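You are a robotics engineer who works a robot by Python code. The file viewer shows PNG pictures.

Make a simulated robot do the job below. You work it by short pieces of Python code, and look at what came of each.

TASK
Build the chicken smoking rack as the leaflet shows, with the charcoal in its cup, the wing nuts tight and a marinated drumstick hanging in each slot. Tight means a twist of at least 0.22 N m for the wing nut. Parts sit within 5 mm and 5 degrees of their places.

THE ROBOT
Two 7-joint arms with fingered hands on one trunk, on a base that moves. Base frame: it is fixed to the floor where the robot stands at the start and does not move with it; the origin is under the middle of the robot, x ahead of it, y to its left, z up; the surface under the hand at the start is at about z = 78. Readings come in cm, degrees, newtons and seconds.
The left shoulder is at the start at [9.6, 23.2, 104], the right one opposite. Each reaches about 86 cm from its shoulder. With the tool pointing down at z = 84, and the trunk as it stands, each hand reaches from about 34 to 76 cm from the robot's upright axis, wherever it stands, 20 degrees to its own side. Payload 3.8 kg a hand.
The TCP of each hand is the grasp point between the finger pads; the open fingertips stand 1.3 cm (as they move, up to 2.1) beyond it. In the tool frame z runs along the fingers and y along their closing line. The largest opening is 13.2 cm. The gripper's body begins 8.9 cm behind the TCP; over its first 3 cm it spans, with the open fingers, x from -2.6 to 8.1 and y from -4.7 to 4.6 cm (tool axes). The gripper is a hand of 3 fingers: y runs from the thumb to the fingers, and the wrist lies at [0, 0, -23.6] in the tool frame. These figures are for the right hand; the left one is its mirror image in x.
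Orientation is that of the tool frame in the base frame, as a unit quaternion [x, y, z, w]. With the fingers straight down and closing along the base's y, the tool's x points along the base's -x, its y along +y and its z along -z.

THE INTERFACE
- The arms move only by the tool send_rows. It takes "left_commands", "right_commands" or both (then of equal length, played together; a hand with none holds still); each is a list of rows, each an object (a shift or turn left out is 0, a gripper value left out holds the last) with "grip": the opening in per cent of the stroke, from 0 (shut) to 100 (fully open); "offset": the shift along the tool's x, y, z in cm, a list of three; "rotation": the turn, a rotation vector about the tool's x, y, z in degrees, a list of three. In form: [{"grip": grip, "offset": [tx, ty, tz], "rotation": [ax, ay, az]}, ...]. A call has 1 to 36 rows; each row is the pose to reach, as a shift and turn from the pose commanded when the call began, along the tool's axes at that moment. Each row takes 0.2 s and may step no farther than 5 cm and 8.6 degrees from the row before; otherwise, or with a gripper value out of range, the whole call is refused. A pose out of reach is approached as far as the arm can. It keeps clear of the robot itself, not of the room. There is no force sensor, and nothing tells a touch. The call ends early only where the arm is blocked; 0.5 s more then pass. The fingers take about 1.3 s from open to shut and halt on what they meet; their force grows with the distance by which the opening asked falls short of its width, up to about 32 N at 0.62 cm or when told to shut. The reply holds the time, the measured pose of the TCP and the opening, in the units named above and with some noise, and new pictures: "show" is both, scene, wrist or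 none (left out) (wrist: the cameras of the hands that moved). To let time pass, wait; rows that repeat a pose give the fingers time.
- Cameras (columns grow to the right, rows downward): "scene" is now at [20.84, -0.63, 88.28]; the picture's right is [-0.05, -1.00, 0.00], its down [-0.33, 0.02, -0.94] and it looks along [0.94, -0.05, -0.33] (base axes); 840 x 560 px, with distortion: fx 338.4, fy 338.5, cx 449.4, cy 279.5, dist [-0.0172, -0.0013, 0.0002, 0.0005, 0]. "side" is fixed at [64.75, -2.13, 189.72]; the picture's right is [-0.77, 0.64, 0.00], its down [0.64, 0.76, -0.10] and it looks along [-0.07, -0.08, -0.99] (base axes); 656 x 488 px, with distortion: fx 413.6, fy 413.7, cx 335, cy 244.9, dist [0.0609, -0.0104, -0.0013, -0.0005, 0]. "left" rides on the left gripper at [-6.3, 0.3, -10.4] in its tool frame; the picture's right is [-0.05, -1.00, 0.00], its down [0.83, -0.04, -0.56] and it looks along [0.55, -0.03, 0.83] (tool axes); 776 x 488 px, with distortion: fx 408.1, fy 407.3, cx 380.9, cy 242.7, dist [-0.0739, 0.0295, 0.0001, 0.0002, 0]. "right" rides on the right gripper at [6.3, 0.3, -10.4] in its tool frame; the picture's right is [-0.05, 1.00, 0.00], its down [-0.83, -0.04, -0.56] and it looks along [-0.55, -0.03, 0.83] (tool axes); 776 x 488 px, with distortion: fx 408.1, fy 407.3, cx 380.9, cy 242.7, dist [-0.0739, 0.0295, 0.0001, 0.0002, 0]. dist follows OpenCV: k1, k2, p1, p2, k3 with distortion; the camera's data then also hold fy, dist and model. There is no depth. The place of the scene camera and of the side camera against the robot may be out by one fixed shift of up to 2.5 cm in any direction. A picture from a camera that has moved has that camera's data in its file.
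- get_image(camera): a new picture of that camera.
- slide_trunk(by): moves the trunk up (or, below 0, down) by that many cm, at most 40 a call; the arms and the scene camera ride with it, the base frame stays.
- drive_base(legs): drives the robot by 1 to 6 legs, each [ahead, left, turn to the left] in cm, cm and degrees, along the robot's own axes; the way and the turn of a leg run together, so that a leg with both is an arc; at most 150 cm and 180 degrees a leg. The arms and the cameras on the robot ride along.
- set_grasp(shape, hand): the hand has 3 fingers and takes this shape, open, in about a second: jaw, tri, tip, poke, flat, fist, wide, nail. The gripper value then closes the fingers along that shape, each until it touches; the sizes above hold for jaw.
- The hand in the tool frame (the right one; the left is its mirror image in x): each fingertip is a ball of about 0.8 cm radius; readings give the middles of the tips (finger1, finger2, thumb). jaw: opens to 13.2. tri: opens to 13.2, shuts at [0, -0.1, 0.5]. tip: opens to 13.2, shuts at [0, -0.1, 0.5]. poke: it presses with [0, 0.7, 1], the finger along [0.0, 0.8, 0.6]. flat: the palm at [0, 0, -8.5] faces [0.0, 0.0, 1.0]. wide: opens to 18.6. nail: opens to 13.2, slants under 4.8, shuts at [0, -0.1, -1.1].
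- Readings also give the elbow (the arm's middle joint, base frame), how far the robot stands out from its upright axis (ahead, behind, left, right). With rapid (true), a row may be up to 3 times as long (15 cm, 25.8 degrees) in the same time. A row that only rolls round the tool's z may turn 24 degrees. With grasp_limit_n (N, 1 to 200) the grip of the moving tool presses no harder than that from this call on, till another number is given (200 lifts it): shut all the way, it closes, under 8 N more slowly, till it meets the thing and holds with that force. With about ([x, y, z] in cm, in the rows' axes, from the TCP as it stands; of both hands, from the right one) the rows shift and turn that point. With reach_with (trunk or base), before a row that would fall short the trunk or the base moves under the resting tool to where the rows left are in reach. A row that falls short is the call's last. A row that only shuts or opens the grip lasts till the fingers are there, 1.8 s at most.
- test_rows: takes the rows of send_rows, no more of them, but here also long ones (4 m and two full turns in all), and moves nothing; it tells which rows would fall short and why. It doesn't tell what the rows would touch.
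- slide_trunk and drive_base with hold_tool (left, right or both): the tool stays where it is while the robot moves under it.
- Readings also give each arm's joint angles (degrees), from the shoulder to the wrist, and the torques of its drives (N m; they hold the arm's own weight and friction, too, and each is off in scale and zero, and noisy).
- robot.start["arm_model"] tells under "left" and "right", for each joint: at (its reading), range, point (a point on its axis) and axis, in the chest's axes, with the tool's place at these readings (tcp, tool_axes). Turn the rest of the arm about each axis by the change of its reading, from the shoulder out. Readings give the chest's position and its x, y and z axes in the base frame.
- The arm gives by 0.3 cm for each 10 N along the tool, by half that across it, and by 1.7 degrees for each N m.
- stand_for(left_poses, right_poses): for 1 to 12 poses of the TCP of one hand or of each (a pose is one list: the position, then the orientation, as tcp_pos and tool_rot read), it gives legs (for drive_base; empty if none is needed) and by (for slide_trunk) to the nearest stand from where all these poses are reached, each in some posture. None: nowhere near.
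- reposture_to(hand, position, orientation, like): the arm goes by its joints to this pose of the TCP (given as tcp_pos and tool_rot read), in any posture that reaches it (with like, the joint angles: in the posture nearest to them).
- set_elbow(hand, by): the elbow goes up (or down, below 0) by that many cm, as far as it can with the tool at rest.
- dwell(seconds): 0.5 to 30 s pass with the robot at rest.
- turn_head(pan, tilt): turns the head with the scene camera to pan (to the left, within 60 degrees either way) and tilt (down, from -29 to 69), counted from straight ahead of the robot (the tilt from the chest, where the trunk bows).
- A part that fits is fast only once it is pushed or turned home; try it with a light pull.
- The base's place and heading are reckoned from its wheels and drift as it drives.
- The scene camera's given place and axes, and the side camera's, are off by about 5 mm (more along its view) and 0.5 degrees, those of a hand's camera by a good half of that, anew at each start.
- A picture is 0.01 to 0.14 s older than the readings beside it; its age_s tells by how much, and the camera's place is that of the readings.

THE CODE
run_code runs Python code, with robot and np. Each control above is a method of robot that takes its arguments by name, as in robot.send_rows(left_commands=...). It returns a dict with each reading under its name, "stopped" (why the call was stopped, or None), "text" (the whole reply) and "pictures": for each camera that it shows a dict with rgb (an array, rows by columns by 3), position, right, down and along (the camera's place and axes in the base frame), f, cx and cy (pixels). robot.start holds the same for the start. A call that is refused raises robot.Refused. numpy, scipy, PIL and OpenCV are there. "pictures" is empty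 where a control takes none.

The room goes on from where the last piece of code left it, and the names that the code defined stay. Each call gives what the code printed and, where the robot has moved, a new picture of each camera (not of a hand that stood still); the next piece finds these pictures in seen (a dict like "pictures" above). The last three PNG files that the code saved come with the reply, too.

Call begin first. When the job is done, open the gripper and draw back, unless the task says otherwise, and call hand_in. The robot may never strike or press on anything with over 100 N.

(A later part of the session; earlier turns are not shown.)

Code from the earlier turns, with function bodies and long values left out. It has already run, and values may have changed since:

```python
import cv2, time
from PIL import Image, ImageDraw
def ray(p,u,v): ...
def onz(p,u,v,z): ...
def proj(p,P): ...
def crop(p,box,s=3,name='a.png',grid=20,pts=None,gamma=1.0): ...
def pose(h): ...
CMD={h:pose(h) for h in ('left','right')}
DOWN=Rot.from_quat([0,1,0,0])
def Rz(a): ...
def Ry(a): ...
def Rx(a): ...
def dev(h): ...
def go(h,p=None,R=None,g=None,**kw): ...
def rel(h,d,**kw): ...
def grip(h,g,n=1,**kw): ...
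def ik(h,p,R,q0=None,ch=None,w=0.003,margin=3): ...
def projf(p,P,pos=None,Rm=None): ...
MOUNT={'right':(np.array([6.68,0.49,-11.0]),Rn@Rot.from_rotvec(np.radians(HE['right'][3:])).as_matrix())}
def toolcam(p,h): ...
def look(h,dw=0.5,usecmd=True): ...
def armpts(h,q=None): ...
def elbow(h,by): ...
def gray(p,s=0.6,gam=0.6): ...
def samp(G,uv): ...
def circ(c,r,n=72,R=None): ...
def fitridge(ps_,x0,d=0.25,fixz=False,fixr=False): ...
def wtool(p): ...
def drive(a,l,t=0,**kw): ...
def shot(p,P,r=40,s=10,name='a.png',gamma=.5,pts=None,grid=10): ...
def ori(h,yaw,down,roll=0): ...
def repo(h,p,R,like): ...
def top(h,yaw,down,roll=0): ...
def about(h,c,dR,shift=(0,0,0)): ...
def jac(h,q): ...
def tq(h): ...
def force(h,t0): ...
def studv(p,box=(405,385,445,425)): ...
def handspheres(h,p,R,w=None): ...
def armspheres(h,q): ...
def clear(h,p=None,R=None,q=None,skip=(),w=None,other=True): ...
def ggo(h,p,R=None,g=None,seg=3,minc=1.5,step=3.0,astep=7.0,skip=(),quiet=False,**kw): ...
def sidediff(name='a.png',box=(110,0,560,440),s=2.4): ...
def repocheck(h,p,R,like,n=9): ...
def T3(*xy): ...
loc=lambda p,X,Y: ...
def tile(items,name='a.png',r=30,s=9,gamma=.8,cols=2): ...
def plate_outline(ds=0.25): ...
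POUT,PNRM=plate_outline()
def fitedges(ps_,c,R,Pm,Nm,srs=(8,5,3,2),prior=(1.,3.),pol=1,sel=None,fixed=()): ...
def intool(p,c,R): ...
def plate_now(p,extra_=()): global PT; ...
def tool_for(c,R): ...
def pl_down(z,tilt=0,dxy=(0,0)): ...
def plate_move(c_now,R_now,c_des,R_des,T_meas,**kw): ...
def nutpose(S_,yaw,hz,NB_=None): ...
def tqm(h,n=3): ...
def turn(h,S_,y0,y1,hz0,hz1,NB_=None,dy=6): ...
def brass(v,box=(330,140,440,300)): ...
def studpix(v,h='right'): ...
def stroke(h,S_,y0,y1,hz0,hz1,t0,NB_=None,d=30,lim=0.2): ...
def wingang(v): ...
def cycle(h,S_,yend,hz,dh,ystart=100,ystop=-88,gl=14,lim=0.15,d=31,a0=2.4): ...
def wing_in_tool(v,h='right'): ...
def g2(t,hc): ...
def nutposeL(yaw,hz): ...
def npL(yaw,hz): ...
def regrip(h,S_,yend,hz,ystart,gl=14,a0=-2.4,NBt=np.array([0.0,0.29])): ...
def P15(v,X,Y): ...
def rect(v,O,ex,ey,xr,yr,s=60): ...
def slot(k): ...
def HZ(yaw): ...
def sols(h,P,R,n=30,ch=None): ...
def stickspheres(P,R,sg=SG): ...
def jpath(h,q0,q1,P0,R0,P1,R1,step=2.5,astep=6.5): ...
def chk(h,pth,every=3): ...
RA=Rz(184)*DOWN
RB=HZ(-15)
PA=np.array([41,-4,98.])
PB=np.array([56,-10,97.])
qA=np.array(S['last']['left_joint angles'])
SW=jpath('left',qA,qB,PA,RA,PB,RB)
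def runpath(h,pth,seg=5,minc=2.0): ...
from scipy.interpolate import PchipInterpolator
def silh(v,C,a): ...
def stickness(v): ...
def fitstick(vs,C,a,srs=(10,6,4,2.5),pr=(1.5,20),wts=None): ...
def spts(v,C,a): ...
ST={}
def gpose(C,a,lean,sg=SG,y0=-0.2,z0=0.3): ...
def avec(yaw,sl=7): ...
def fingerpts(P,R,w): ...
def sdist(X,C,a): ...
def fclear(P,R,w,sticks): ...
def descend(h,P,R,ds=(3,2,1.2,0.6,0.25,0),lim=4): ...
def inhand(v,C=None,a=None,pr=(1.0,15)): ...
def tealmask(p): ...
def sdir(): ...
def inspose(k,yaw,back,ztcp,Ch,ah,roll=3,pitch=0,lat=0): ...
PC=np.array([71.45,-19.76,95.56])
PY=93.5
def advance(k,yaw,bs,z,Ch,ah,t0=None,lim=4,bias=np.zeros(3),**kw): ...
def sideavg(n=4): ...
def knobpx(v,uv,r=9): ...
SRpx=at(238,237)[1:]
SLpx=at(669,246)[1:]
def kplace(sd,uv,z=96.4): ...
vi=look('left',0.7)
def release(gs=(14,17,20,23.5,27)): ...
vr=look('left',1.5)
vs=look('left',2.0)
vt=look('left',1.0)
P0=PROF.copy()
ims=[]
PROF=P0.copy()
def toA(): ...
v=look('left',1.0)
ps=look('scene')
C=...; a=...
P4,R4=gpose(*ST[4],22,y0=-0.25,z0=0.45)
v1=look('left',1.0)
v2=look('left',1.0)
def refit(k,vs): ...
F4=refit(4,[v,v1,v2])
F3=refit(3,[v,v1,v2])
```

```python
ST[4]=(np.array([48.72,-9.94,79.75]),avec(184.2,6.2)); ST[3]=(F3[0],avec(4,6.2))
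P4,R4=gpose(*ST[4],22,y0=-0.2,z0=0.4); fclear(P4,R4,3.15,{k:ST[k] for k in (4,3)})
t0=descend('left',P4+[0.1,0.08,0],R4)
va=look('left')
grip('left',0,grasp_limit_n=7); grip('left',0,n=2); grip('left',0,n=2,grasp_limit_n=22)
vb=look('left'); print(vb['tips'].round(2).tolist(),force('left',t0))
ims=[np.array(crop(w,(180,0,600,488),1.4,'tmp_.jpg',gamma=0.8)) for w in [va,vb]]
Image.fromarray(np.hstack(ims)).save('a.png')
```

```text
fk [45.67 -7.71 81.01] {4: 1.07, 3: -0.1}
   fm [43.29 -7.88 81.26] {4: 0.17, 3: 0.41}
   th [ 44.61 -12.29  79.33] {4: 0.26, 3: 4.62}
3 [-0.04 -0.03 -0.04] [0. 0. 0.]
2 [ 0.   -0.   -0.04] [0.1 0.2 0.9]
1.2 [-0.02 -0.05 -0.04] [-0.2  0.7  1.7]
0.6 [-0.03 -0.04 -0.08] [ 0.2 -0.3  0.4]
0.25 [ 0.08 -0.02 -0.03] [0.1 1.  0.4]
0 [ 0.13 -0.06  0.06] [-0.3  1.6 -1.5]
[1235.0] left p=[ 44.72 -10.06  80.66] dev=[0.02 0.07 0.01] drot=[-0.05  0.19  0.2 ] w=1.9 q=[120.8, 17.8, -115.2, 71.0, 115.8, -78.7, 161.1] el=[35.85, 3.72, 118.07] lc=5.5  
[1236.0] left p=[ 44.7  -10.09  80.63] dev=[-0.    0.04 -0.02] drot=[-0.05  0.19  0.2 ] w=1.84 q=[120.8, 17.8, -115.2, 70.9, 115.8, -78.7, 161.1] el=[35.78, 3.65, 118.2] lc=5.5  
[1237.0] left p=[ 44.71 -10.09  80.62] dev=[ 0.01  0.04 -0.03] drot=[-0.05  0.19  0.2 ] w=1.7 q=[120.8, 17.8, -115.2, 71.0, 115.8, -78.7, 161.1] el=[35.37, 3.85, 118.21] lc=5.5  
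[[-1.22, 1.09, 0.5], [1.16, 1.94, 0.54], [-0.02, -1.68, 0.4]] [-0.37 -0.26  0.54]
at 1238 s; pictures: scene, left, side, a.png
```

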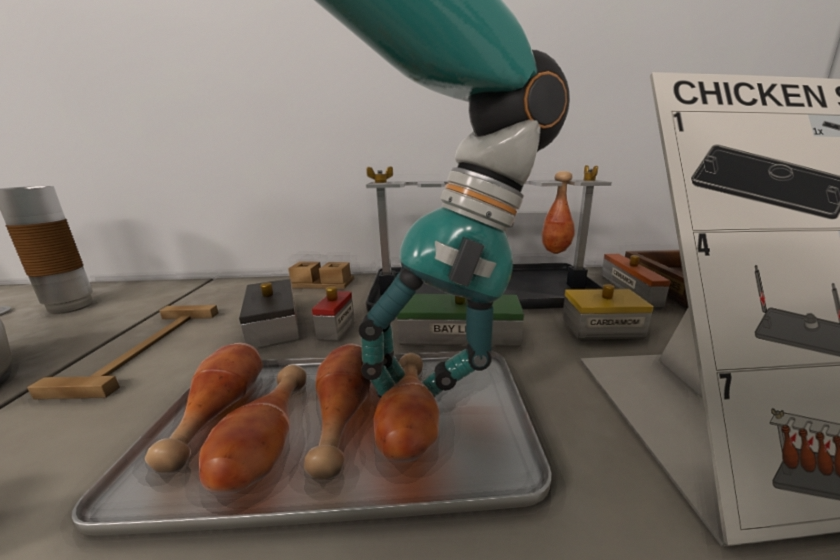

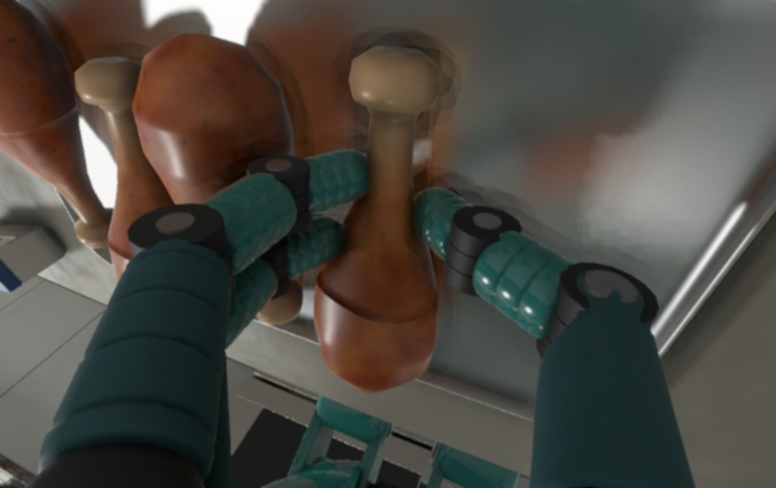

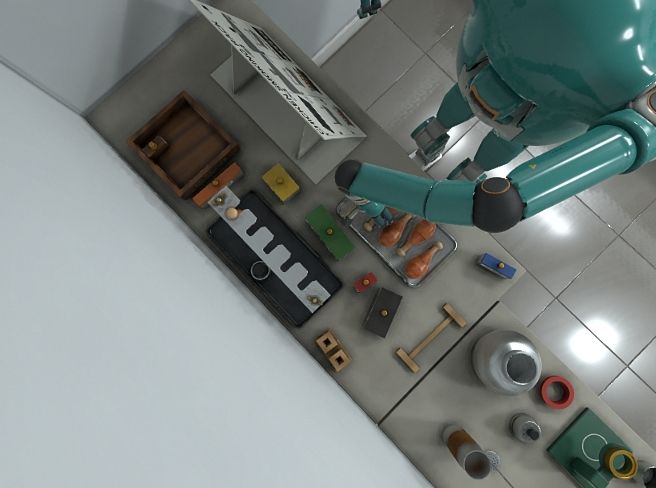

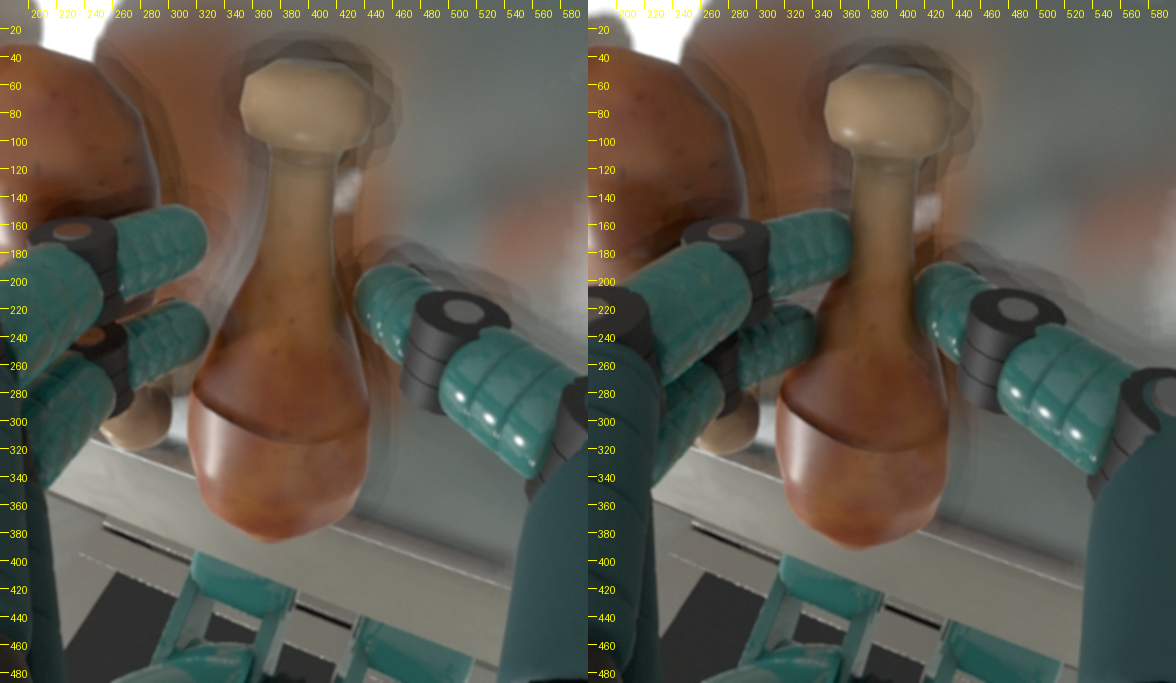

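```python
go('left',CMD['left'][0]+[0,-0.3,2.5],step=0.6)
vd=look('left',0.5); print(vd['tips'].round(2).tolist())
go('left',CMD['left'][0]+[0,0,2],step=1)
ve=look('left',0.5); print(ve['tips'].round(2).tolist())
ims=[np.array(crop(w,(290,30,480,410),2,'tmp_.jpg',gamma=0.8)) for w in [vb,vd,ve]]
Image.fromarray(np.hstack(ims)).save('a.png')
```

```text
[1239.5] left p=[ 44.81 -10.43  83.13] dev=[ 0.11 -0.   -0.02] drot=[-0.05  0.1   0.07] w=1.71 q=[123.0, 19.0, -113.6, 72.1, 116.7, -80.8, 161.2] el=[35.71, 4.07, 119.38] lc=4.7  
[[-1.18, 1.07, 0.56], [1.18, 1.83, 0.54], [0.01, -1.83, 0.32]]
[1241.7] left p=[ 44.65 -10.31  85.03] dev=[-0.05  0.12 -0.12] drot=[0.06 0.1  0.06] w=1.71 q=[124.7, 20.4, -112.6, 73.5, 117.3, -82.3, 161.4] el=[35.6, 4.18, 120.74] lc=4.9  
[[-1.18, 1.07, 0.56], [1.18, 1.83, 0.54], [0.01, -1.83, 0.32]]
at 1242 s; pictures: scene, left, side, a.png
```

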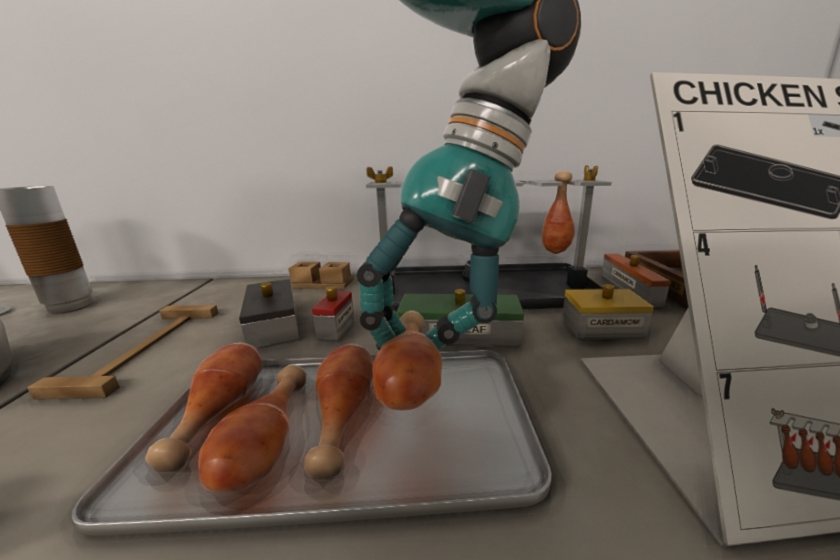

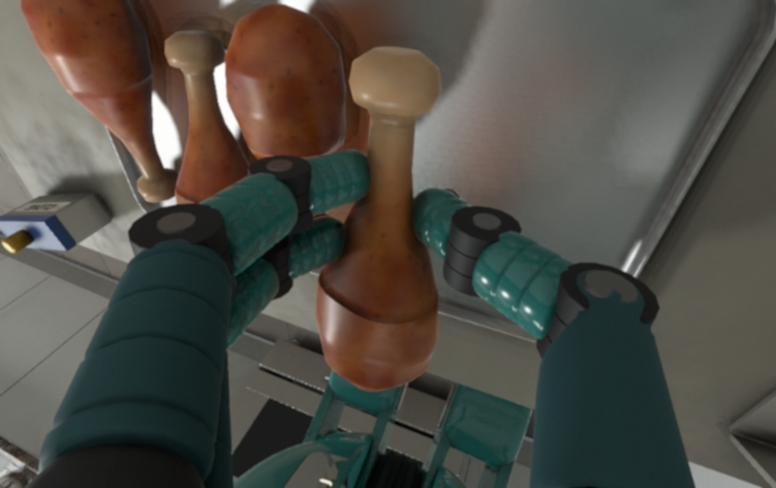

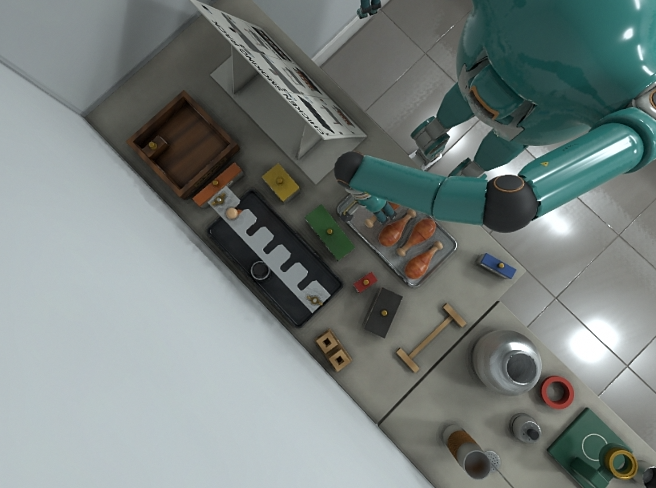

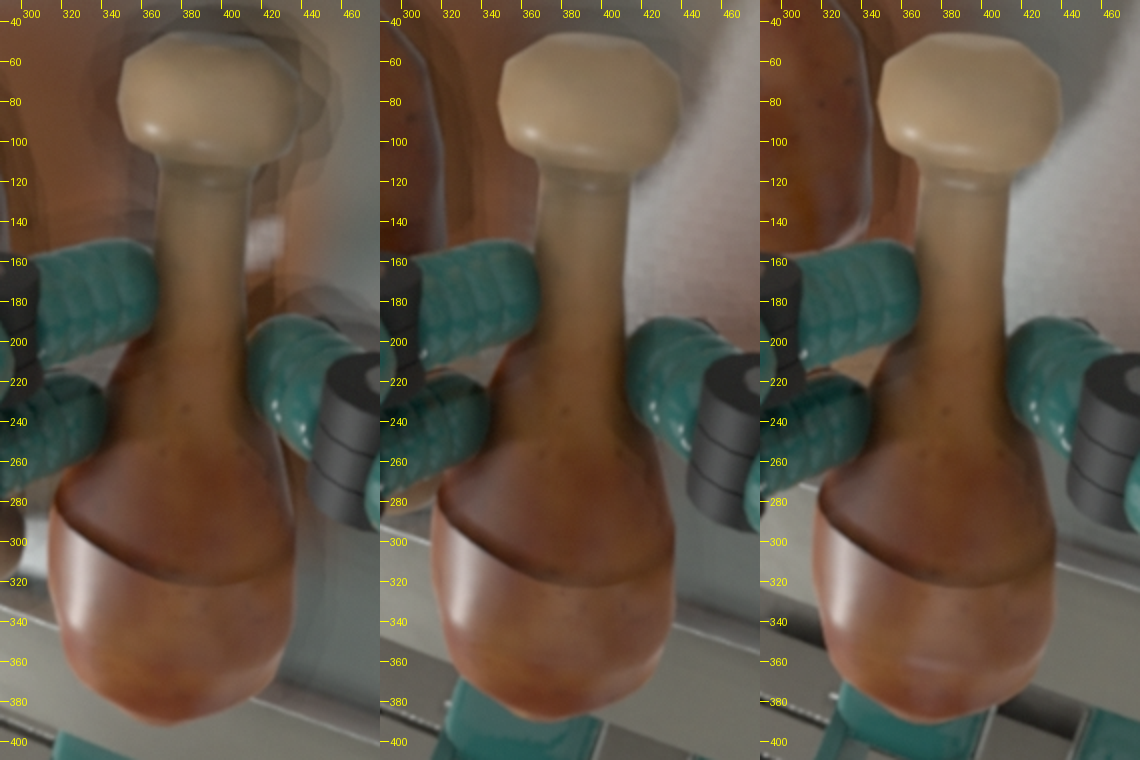

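```python
ggo('left',np.array([45,-10,91.]),Rx(12)*Rz(360)*Ry(3)*DOWN,skip=('clutter',),step=2,astep=4,quiet=True)
ggo('left',np.array([43,-7,97.]),Rz(270)*DOWN,skip=('clutter',),seg=6,quiet=True)
ggo('left',PA,RA,skip=('clutter',),seg=6)
runpath('left',SW,seg=15)
vh=look('left',0.7); print(vh['tips'].round(2).tolist())
def inhand2(v):
    tc=toolcam(v,'left'); G=stickness(v); m=(G>0.09).astype(np.uint8); m[118:]=0; m[:,:330]=0; m[:,470:]=0
    a=v['rgb'].astype(float); m&=(a[...,2]>0.42*a[...,0]).astype(np.uint8)
    m=cv2.morphologyEx(m,cv2.MORPH_OPEN,np.ones((9,9),np.uint8)); n,L,stt,cen=cv2.connectedComponentsWithStats(m); k=1+np.argmax(stt[1:,4]); x,y,w,h_=stt[k,:4]
    u0=x+w/2-.5; v0=y+0.42*w; o,d=ray(tc,u0,v0); d=d/np.linalg.norm(d); dist=2*1.2*408/w/(d@tc['along'])
    C=o+d*dist; a=np.array([0,-0.25,0.5])-C; a/=np.linalg.norm(a); print('knob box',x,y,w,C.round(2))
    C,a,i=fitstick([tc],C,a,srs=(8,5,3),pr=(0.15,4)); return C,a,i
Ch,ah,i=inhand2(vh); print(Ch,ah,i)
print('first stick check',inhand2(vi))
ggo('left',np.array([61,-19,95.]),Rz(-15)*HZ(0),skip=('clutter',),quiet=True)
ggo('left',*inspose(-1,-10,6.0,92.6,Ch,ah),skip=('clutter','plate'),step=2)
vj=look('left',0.7); sd=sideavg(2)
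def knob_side(sd,guess):
    A=onz(sd,*SRpx,97.05); B=onz(sd,*SLpx,97.05); ex=(B-A)/np.linalg.norm(B-A); ey=np.cross(ex,[0,0,1]); g=guess-PC; sc=np.linalg.norm(B-A)/31
    lat=np.cross([0,0,1],sdir()); X=(A+B)/2+sc*(ex*(g@lat)+ey*(g@sdir())); X[2]=guess[2]
    uv,r=knobpx(sd,proj(sd,X)); kp=kplace(sd,uv,guess[2])[0]
    W=PC+kp[0]*lat+kp[1]*sdir(); W[2]=guess[2]; return W,kp,r
T,R=vj['tool']; W,kp,r=knob_side(sd,T+R.apply(Ch)); print(kp,r,R.inv().apply(W-T).round(2),Ch.round(2))
c,R_,info=fitedges([vj],PC,Rz(PY),POUT,PNRM,srs=(5,3,2),pol=1,prior=(0.3,0.3)); print(c,R_.as_euler('zyx',degrees=True),info)
crop(vj,(100,0,700,420),1.8,'a.png',gamma=0.9,pts=np.vstack([projf(vj,PC+Rz(PY).apply(POUT))[::2],spts(toolcam(vj,'left'),Ch,ah)]))
```

```text
[1251.1] left p=[41.01 -3.98 97.98] dev=[ 0.01  0.02 -0.02] drot=[-0.    0.11  0.24] w=1.66 q=[122.9, 57.9, -86.7, 110.4, 107.9, -81.9, -8.4] el=[31.87, 23.88, 125.23] lc=25.4  
     min clearance (12.8, 'leaflet')
[ 124.   49. -111.  115.   49.  -81.  -73.] clutter 7.3
[ 121.   37. -128.  119.  -10.  -92. -129.] clutter 8.3
[[-1.18, 1.07, 0.56], [1.15, 1.78, 0.45], [0.05, -1.69, 0.39]]
knob box 352 52 87 [-3.65 -0.24  1.02]
[-3.93 -0.24  0.94] [ 1.    0.01 -0.04] ([57], 0.97)
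knob box 360 58 91 [-3.61 -0.49  0.39]
first stick check (array([-3.63, -0.48,  0.66]), array([1.  , 0.03, 0.05]), ([47], 1.39))
[1262.2] left p=[ 65.01 -25.58  92.69] dev=[ 0.07 -0.06  0.09] drot=[ 0.31 -0.05  0.02] w=1.66 q=[111.5, 9.4, -116.5, 71.1, 2.0, -75.2, -135.1] el=[35.03, 0.79, 111.52] lc=10.7  
     min clearance (3.2, 'leaflet')
[-5.62 -6.54] 5.2758346409374814 [-3.92 -0.31  0.24] [-3.93 -0.24  0.94]
[ 71.08 -19.77  95.6 ] [93.79  2.1  -0.08] (82, 0.3)
at 1264 s; pictures: scene, left, side, a.png
```

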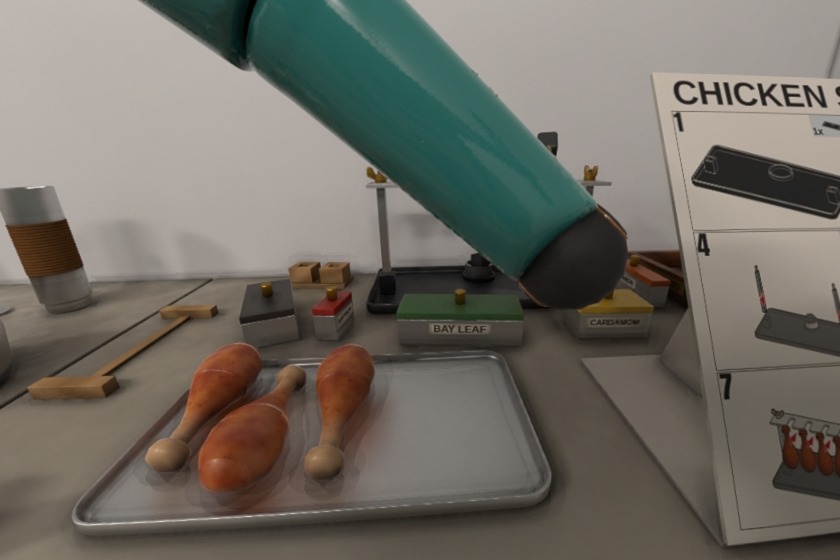

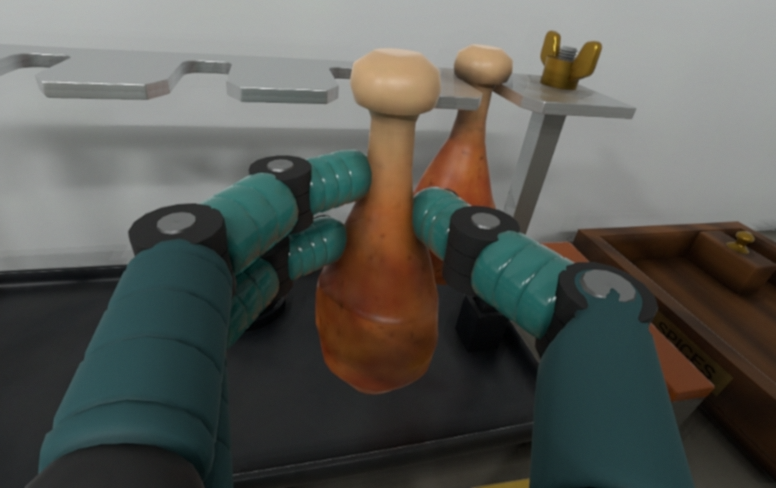

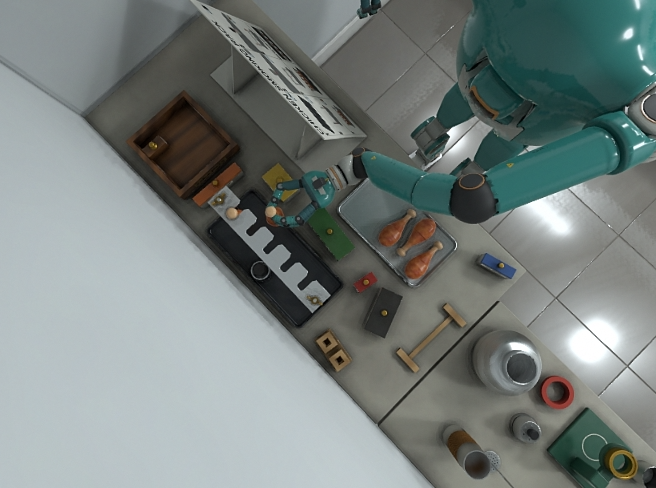

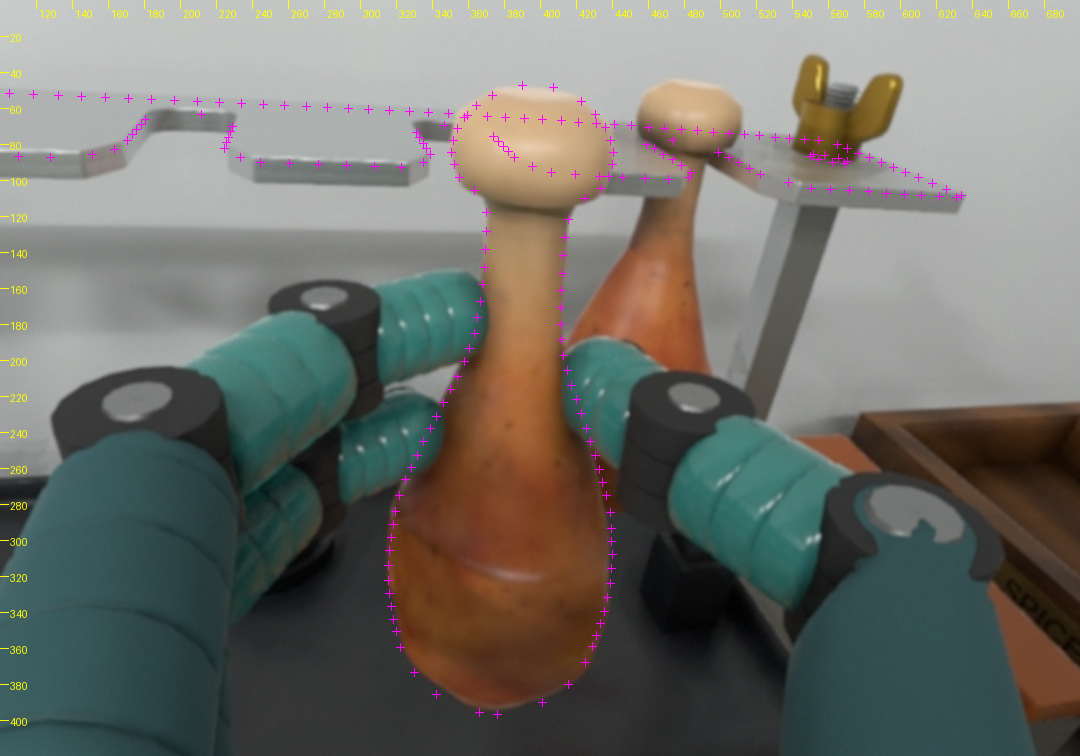

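```python
def fixdepth(Ch,z):
    o=MOUNT['left'][0]; C=o+(Ch-o)*(z-o[2])/(Ch[2]-o[2]); a=np.array([0,C[1]*0.7-0.05,0.5])-C; return C,a/np.linalg.norm(a)
Ch,ah=fixdepth(Ch,0.24); print(Ch,ah)
def advance(k,yaw,bs,z,Ch,ah,lim=3.5,bias=np.zeros(3),**kw):
    tp=None
    for b in bs:
        P,R=inspose(k,yaw,b,z,Ch,ah,**kw); go('left',P+bias,R,quiet=True,step=0.6); t=tqm('left',1)
        if tp is None: tp=t; t0=t
        F=force('left',tp); print(b,dev('left')[0],'dF',F.round(1),'F',force('left',t0).round(1)); tp=t
        if np.linalg.norm(F)>lim or np.linalg.norm(dev('left')[0])>0.45: print('force!'); return False
    return True
def kcheck(k,Ch):
    sd=sideavg(2); T,R=pose('left'); W,kp,r=knob_side(sd,T+R.apply(Ch)); print('knob lat err',round(kp[0]-k*5.635,2),'along',kp[1],'r',round(r,1)); return sd,kp
ok=advance(-1,-10,[4.5,3.7,3.0],92.6,Ch,ah); sd,kp=kcheck(-1,Ch)
if ok and abs(kp[0]+5.635)<0.3:
    ok=advance(-1,-10,[3.0,2.4,1.8,1.2,0.7,0.3],92.55,Ch,ah); sd,kp=kcheck(-1,Ch)
vi=look('left',0.5)
crop(vi,(200,0,600,420),2.2,'a.png',gamma=0.9); crop(sd,(200,170,300,270),8,'c.png')
```

```text
[-4.06 -0.21  0.24] [1.   0.   0.06]
4.5 [-0.05 -0.01 -0.16] dF [0. 0. 0.] F [0. 0. 0.]
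3.7 [ 0.09  0.05 -0.01] dF [ 0.9 -0.4 -0.3] F [ 0.9 -0.4 -0.3]
3.0 [ 0.02 -0.12  0.04] dF [-0.7  0.1  0.2] F [ 0.2 -0.2 -0.1]
knob lat err -0.28 along -3.1 r 5.3
3.0 [ 0.03 -0.11  0.1 ] dF [0. 0. 0.] F [0. 0. 0.]
2.4 [-0.03 -0.15  0.05] dF [ 0.3 -0.2  0.2] F [ 0.3 -0.2  0.2]
1.8 [ 0.03 -0.01  0.03] dF [ 0.5 -0.5 -0.5] F [ 0.7 -0.7 -0.3]
1.2 [ 0.04 -0.    0.15] dF [-0.3 -0.   0.3] F [ 0.5 -0.7 -0.1]
0.7 [ 0.    0.07 -0.02] dF [ 1.3  0.2 -0.1] F [ 1.8 -0.5 -0.1]
0.3 [-0.06 -0.11  0.03] dF [-0.5 -0.3  0.1] F [ 1.2 -0.8  0. ]
knob lat err -0.23 along -0.42 r 5.3
at 1277 s; pictures: scene, left, side, a.png, c.png
```

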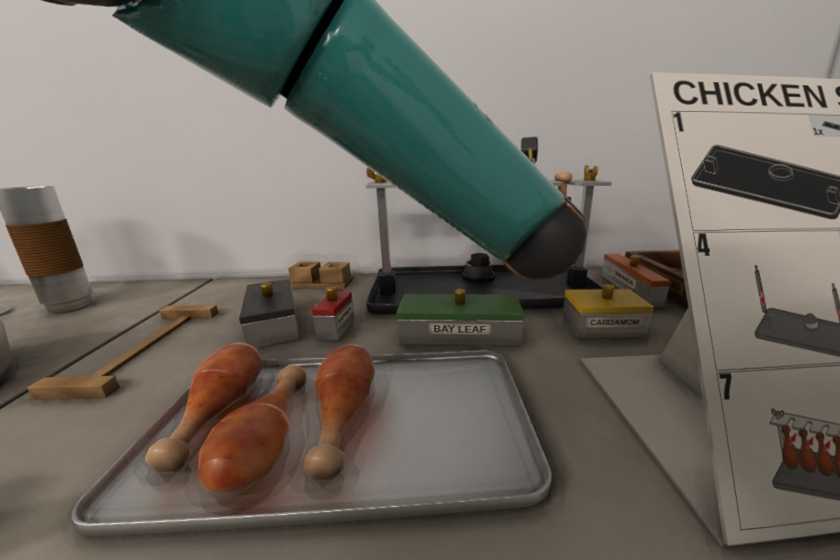

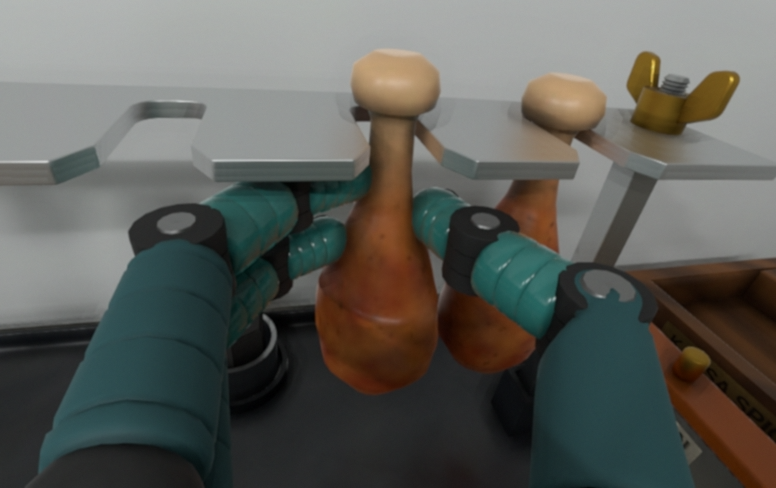

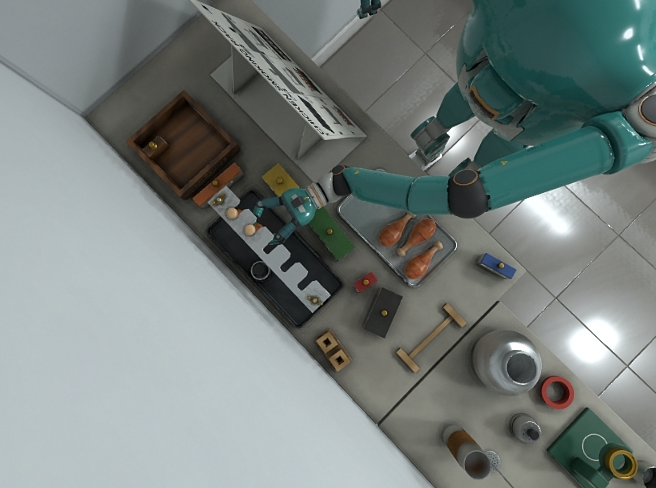

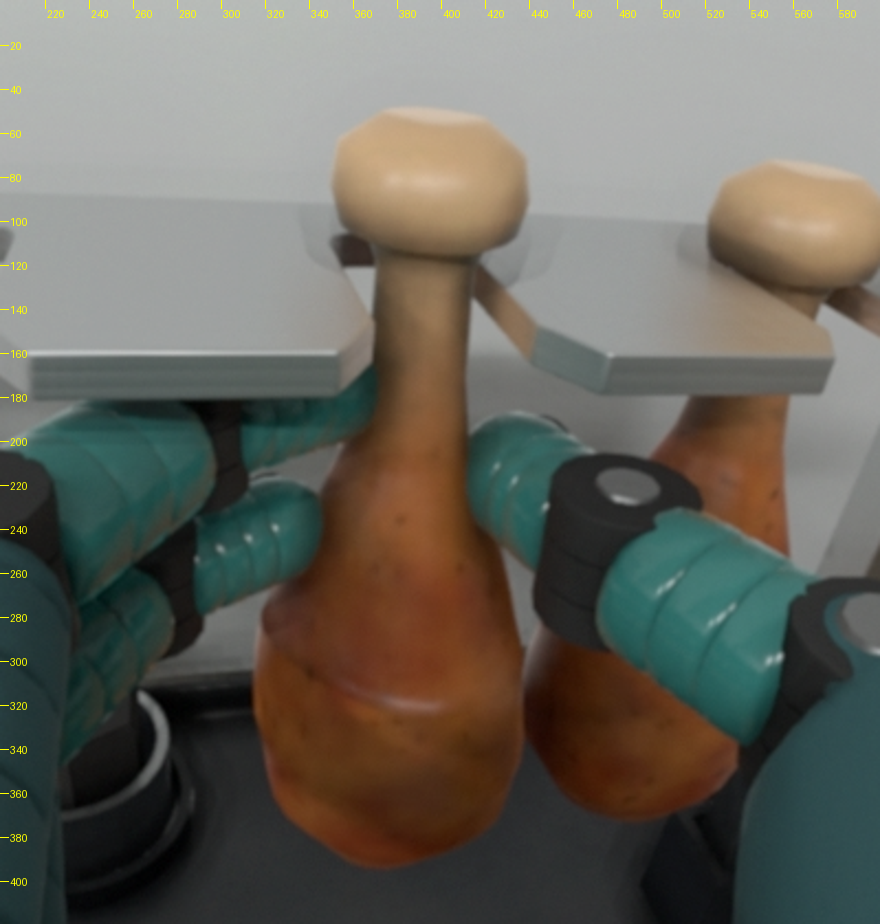

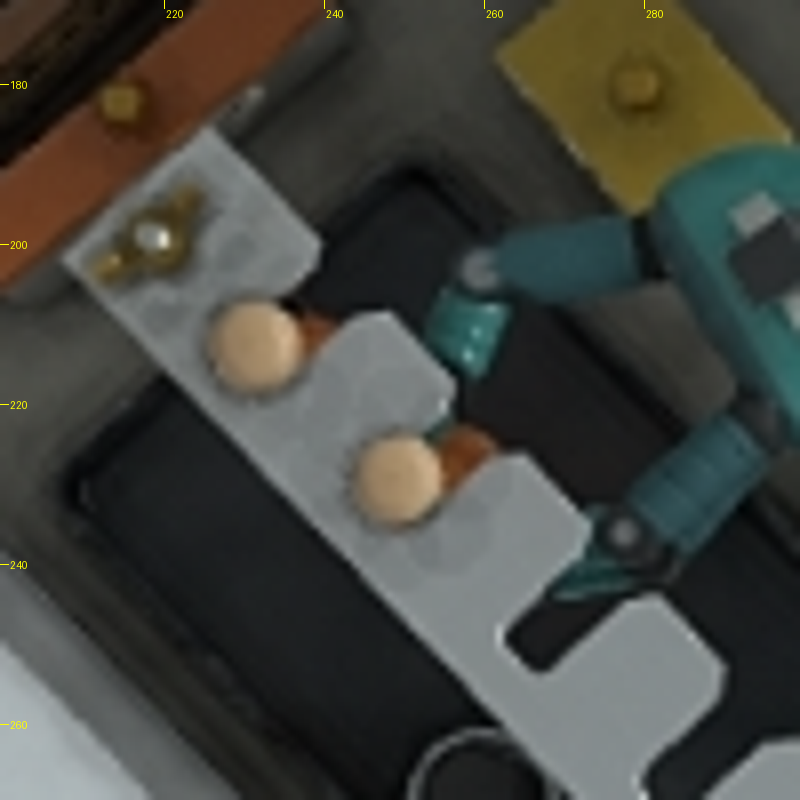

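```python
def settle(k,yaw,Ch,ah,back=-0.08,lat=0.1,roll=0.5,pitch=2,z0=92.4):
    go('left',*inspose(k,yaw,back,z0,Ch,ah,roll=roll,pitch=pitch,lat=lat),astep=1.5,step=0.3); t0=tqm('left',2); v0=look('left')
    for z in np.arange(z0-0.1,z0-1.0,-0.1):
        go('left',*inspose(k,yaw,back,z,Ch,ah,roll=roll,pitch=pitch,lat=lat),quiet=True); tqm('left',1); F=force('left',t0); print(round(z,2),dev('left')[0],F.round(1))
        if F[2]<-1.2 or np.linalg.norm(F)>4: break
    return z
z=settle(-1,-10,Ch,ah)
sd,kp=kcheck(-1,Ch)
vi=look('left',0.5)
crop(vi,(200,0,650,420),2.2,'a.png',gamma=0.9)
```

```text
[1277.7] left p=[ 71.48 -25.03  92.34] dev=[-0.01  0.   -0.06] drot=[ 0.08 -0.02  0.17] w=1.66 q=[109.1, 6.8, -116.8, 53.2, 2.7, -59.4, -138.3] el=[34.52, -0.16, 109.6] lc=9.6  
92.3 [0.02 0.03 0.05] [ 0.  -0.5 -0.3]
92.2 [ 0.07 -0.03  0.19] [ 0.1 -0.6 -1. ]
92.1 [ 0.1  -0.04  0.25] [-0.7 -0.  -3.2]
knob lat err -0.08 along 0.02 r 5.3
at 1283 s; pictures: scene, left, side, a.png
```

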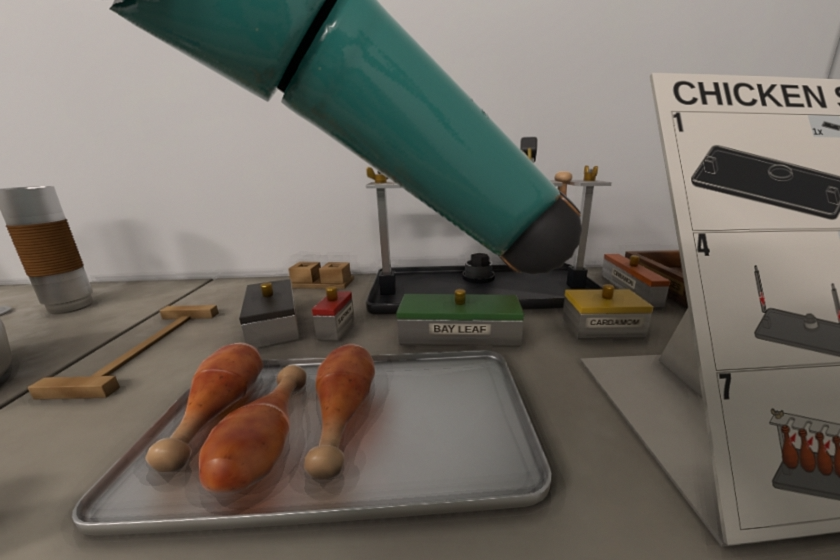

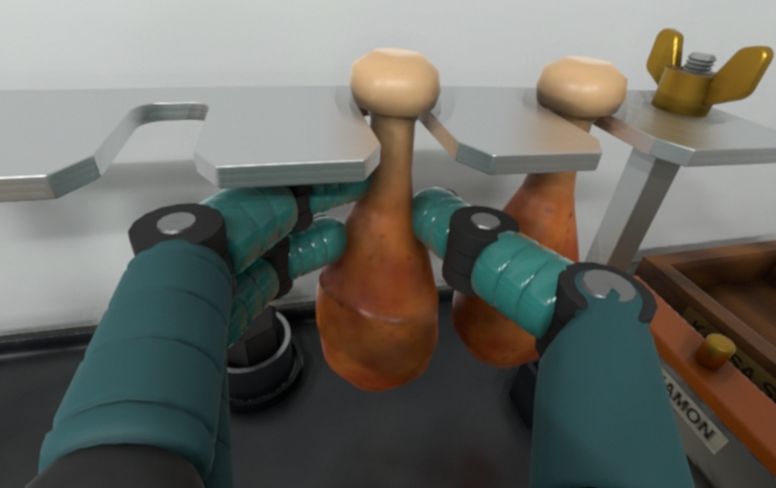

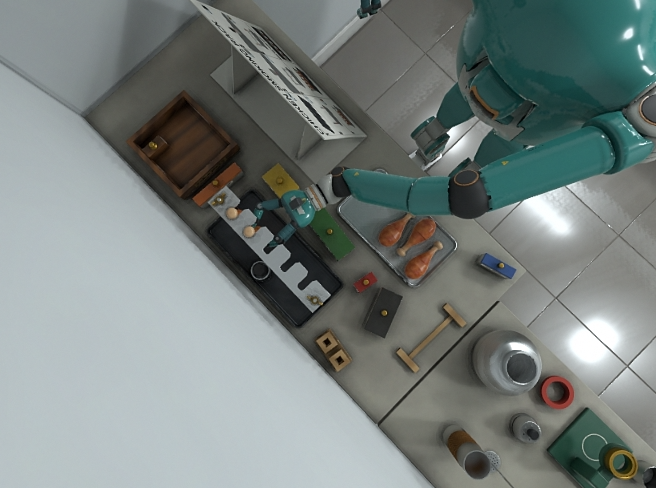

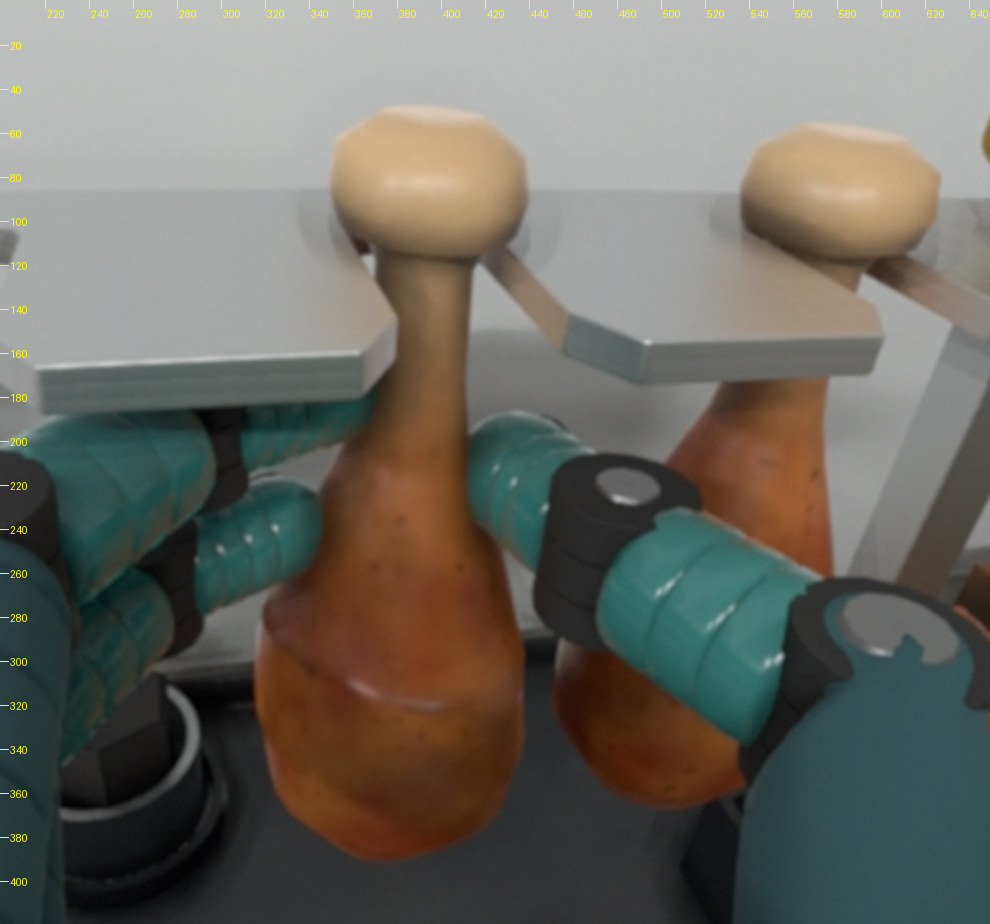

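```python
def letgo(gs=(14,17,20,23,26)):
    rel('left',[0,0,0.12],quiet=True); release(gs)
    P,R=CMD['left']; go('left',P+R.apply([0,0,-3]),R,step=0.7,quiet=True); go('left',P+R.apply([0,0,-7])+[0,0,0.5],R,step=1.5)
def allknobs(ks):
    sd=sideavg(2)
    for k in ks:
        W,kp,r=knob_side(sd,slot(k)+[0,0,0.75]); print('slot',k,'lat',round(kp[0]-k*5.635,2),'along',kp[1],'r',round(r,1))
    return sd
letgo()
vs=look('left',1.5); allknobs([-2,-1])
crop(vs,(100,0,700,420),1.6,'a.png',gamma=0.9)
ggo('left',np.array([61,-19,95.]),Rz(-15)*HZ(0),skip=('clutter',),quiet=True,minc=1.0)
toA(); elbow('left',8)
v=look('left',1.0)
crop(v,(100,0,620,300),2.2,'b.png',pts=np.vstack([spts(v,*ST[k]) for k in (3,2,1)]))
```

```text
[1285.7] left p=[ 71.45 -25.11  92.24] dev=[-0.04 -0.08  0.02] drot=[ 0.07 -0.18  0.01] w=3.5 q=[108.9, 6.6, -116.9, 53.0, 2.6, -59.5, -138.2] el=[34.32, -0.29, 109.37] lc=9.7  
[1288.2] left p=[ 64.65 -23.84  92.97] dev=[ 0.05 -0.02  0.01] drot=[ 0.07 -0.1  -0.16] w=3.49 q=[112.8, 13.4, -116.2, 77.1, 2.7, -75.8, -137.8] el=[35.88, 2.78, 112.62] lc=11.0  
slot -2 lat -0.17 along -0.08 r 5.3
slot -1 lat -0.12 along -0.03 r 5.4
[105.  52. -87. 115.  41. -94. -86.] clutter 6.4
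[104.  53. -62. 110.  97. -99.  -4.] clutter 13.3
[1301.4] left p=[41.17 -4.08 98.09] dev=[ 0.17 -0.08  0.09] drot=[0.11 0.   0.01] w=3.5 q=[123.1, 58.1, -86.8, 110.6, 107.8, -81.9, -8.6] el=[31.74, 24.31, 124.92] lc=25.5
at 1302 s; pictures: scene, left, side, a.png, b.png
```

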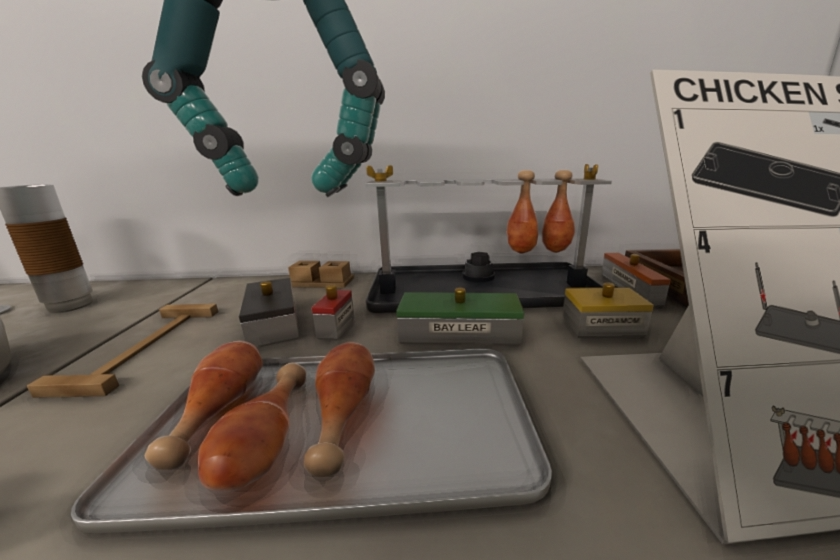

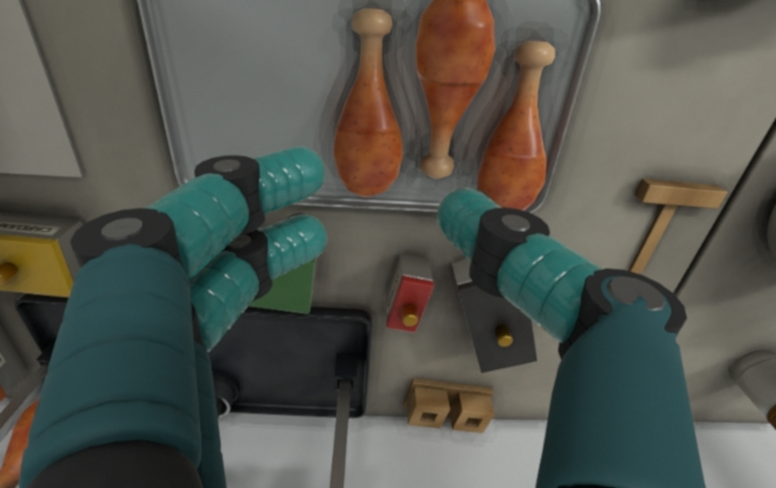

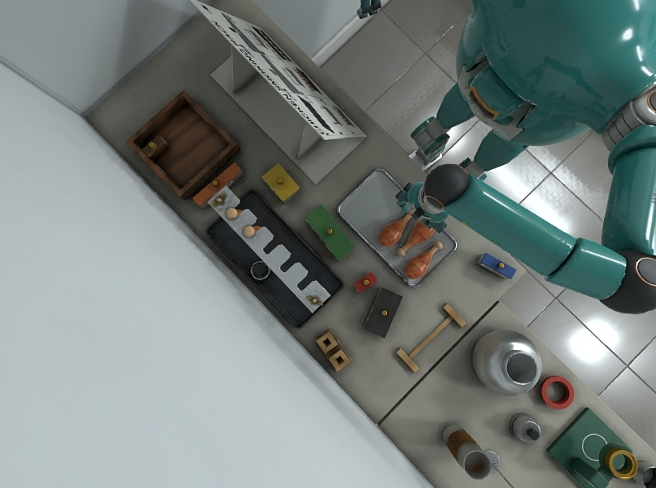

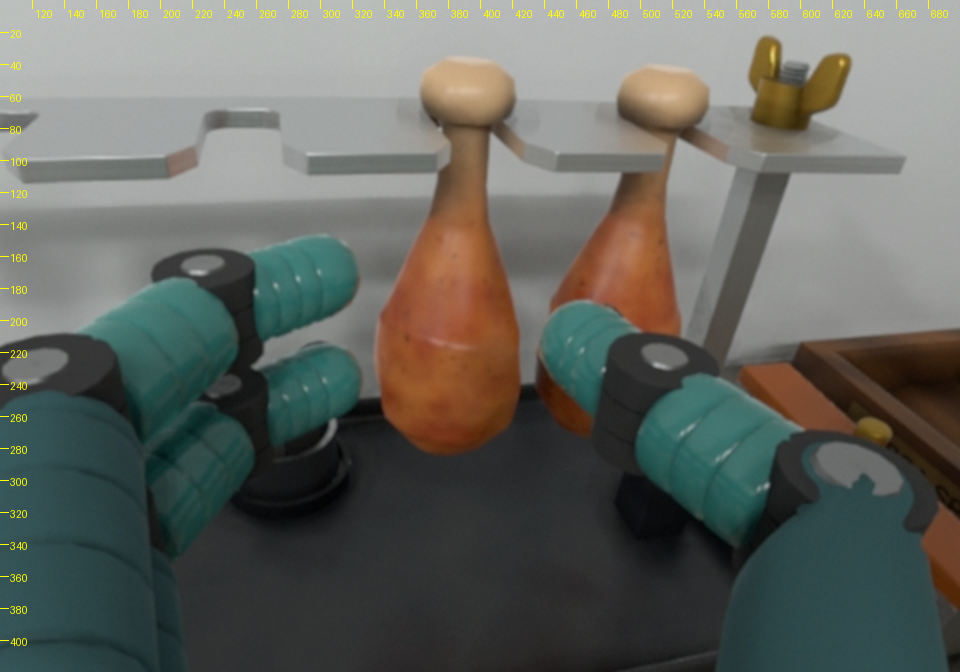

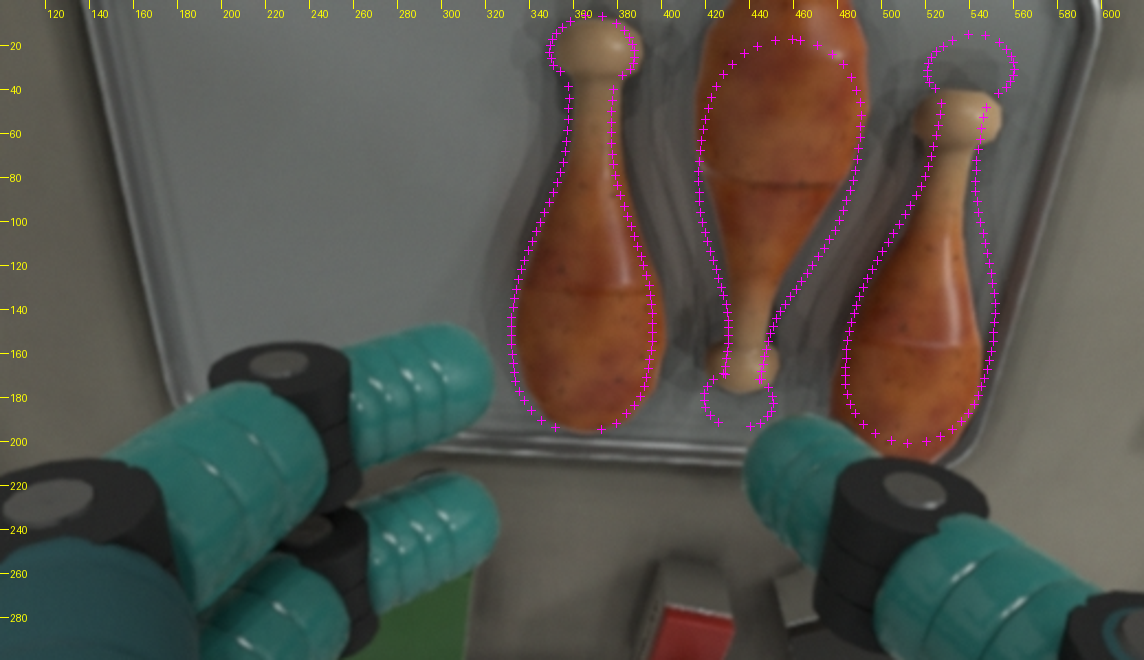

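```python
ST[2]=(onz(v,437,166,79.75),avec(184,6.2)); ST[1]=(onz(v,535,53,79.75),avec(3,6.2)); ST[3]=(onz(v,371,21,79.75),avec(4.5,6.2))
for k in (3,2,1): print(k,ST[k][0])
P3,R3=gpose(*ST[3],15,y0=-0.25,z0=0.4); fclear(P3,R3,3.2,{k:ST[k] for k in (3,2)})
ggo('left',P3+R3.apply([0,0,-9]),R3,g=24.5,skip=('clutter',)); v1=look('left',0.7)
ggo('left',P3+R3.apply([0,0,-4.5]),R3,skip=('clutter',)); v2=look('left',0.7)
F3=refit(3,[v,v1,v2])
crop(v2,(150,0,620,488),2,'a.png',pts=np.vstack([spts(v2,*ST[3]),spts(v2,*ST[2])]))
```

```text
3 [37.22 -5.16 79.75]
2 [46.51  0.94 79.75]
1 [37.69  5.87 79.75]
   fk [40.48 -7.51 79.33] {3: 1.14, 2: 5.15}
   fm [42.85 -7.32 79.59] {3: 0.24, 2: 5.64}
   th [41.16 -2.71 80.72] {3: 0.24, 2: 0.57}
[1304.1] left p=[40.61 -7.51 89.24] dev=[-0.01  0.07  0.07] drot=[-0.04 -0.08  0.11] w=3.29 q=[122.4, 38.0, -97.1, 105.5, 96.6, -83.9, 6.5] el=[35.73, 14.05, 122.28] lc=13.2  
     min clearance (13.0, 'leaflet')
[1305.6] left p=[40.85 -6.44 84.93] dev=[-0.15 -0.06  0.09] drot=[-0.04 -0.08  0.11] w=3.29 q=[117.9, 37.6, -99.6, 105.5, 91.5, -80.9, 7.2] el=[36.5, 14.6, 119.75] lc=12.9  
     min clearance (13.2, 'leaflet')
3 [37.08 -5.11 80.02] [37.22 -5.16 79.75] [0.99 0.08 0.09] ([91, 60, 52], 1.19)
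at 1306 s; pictures: scene, left, side, a.png
```

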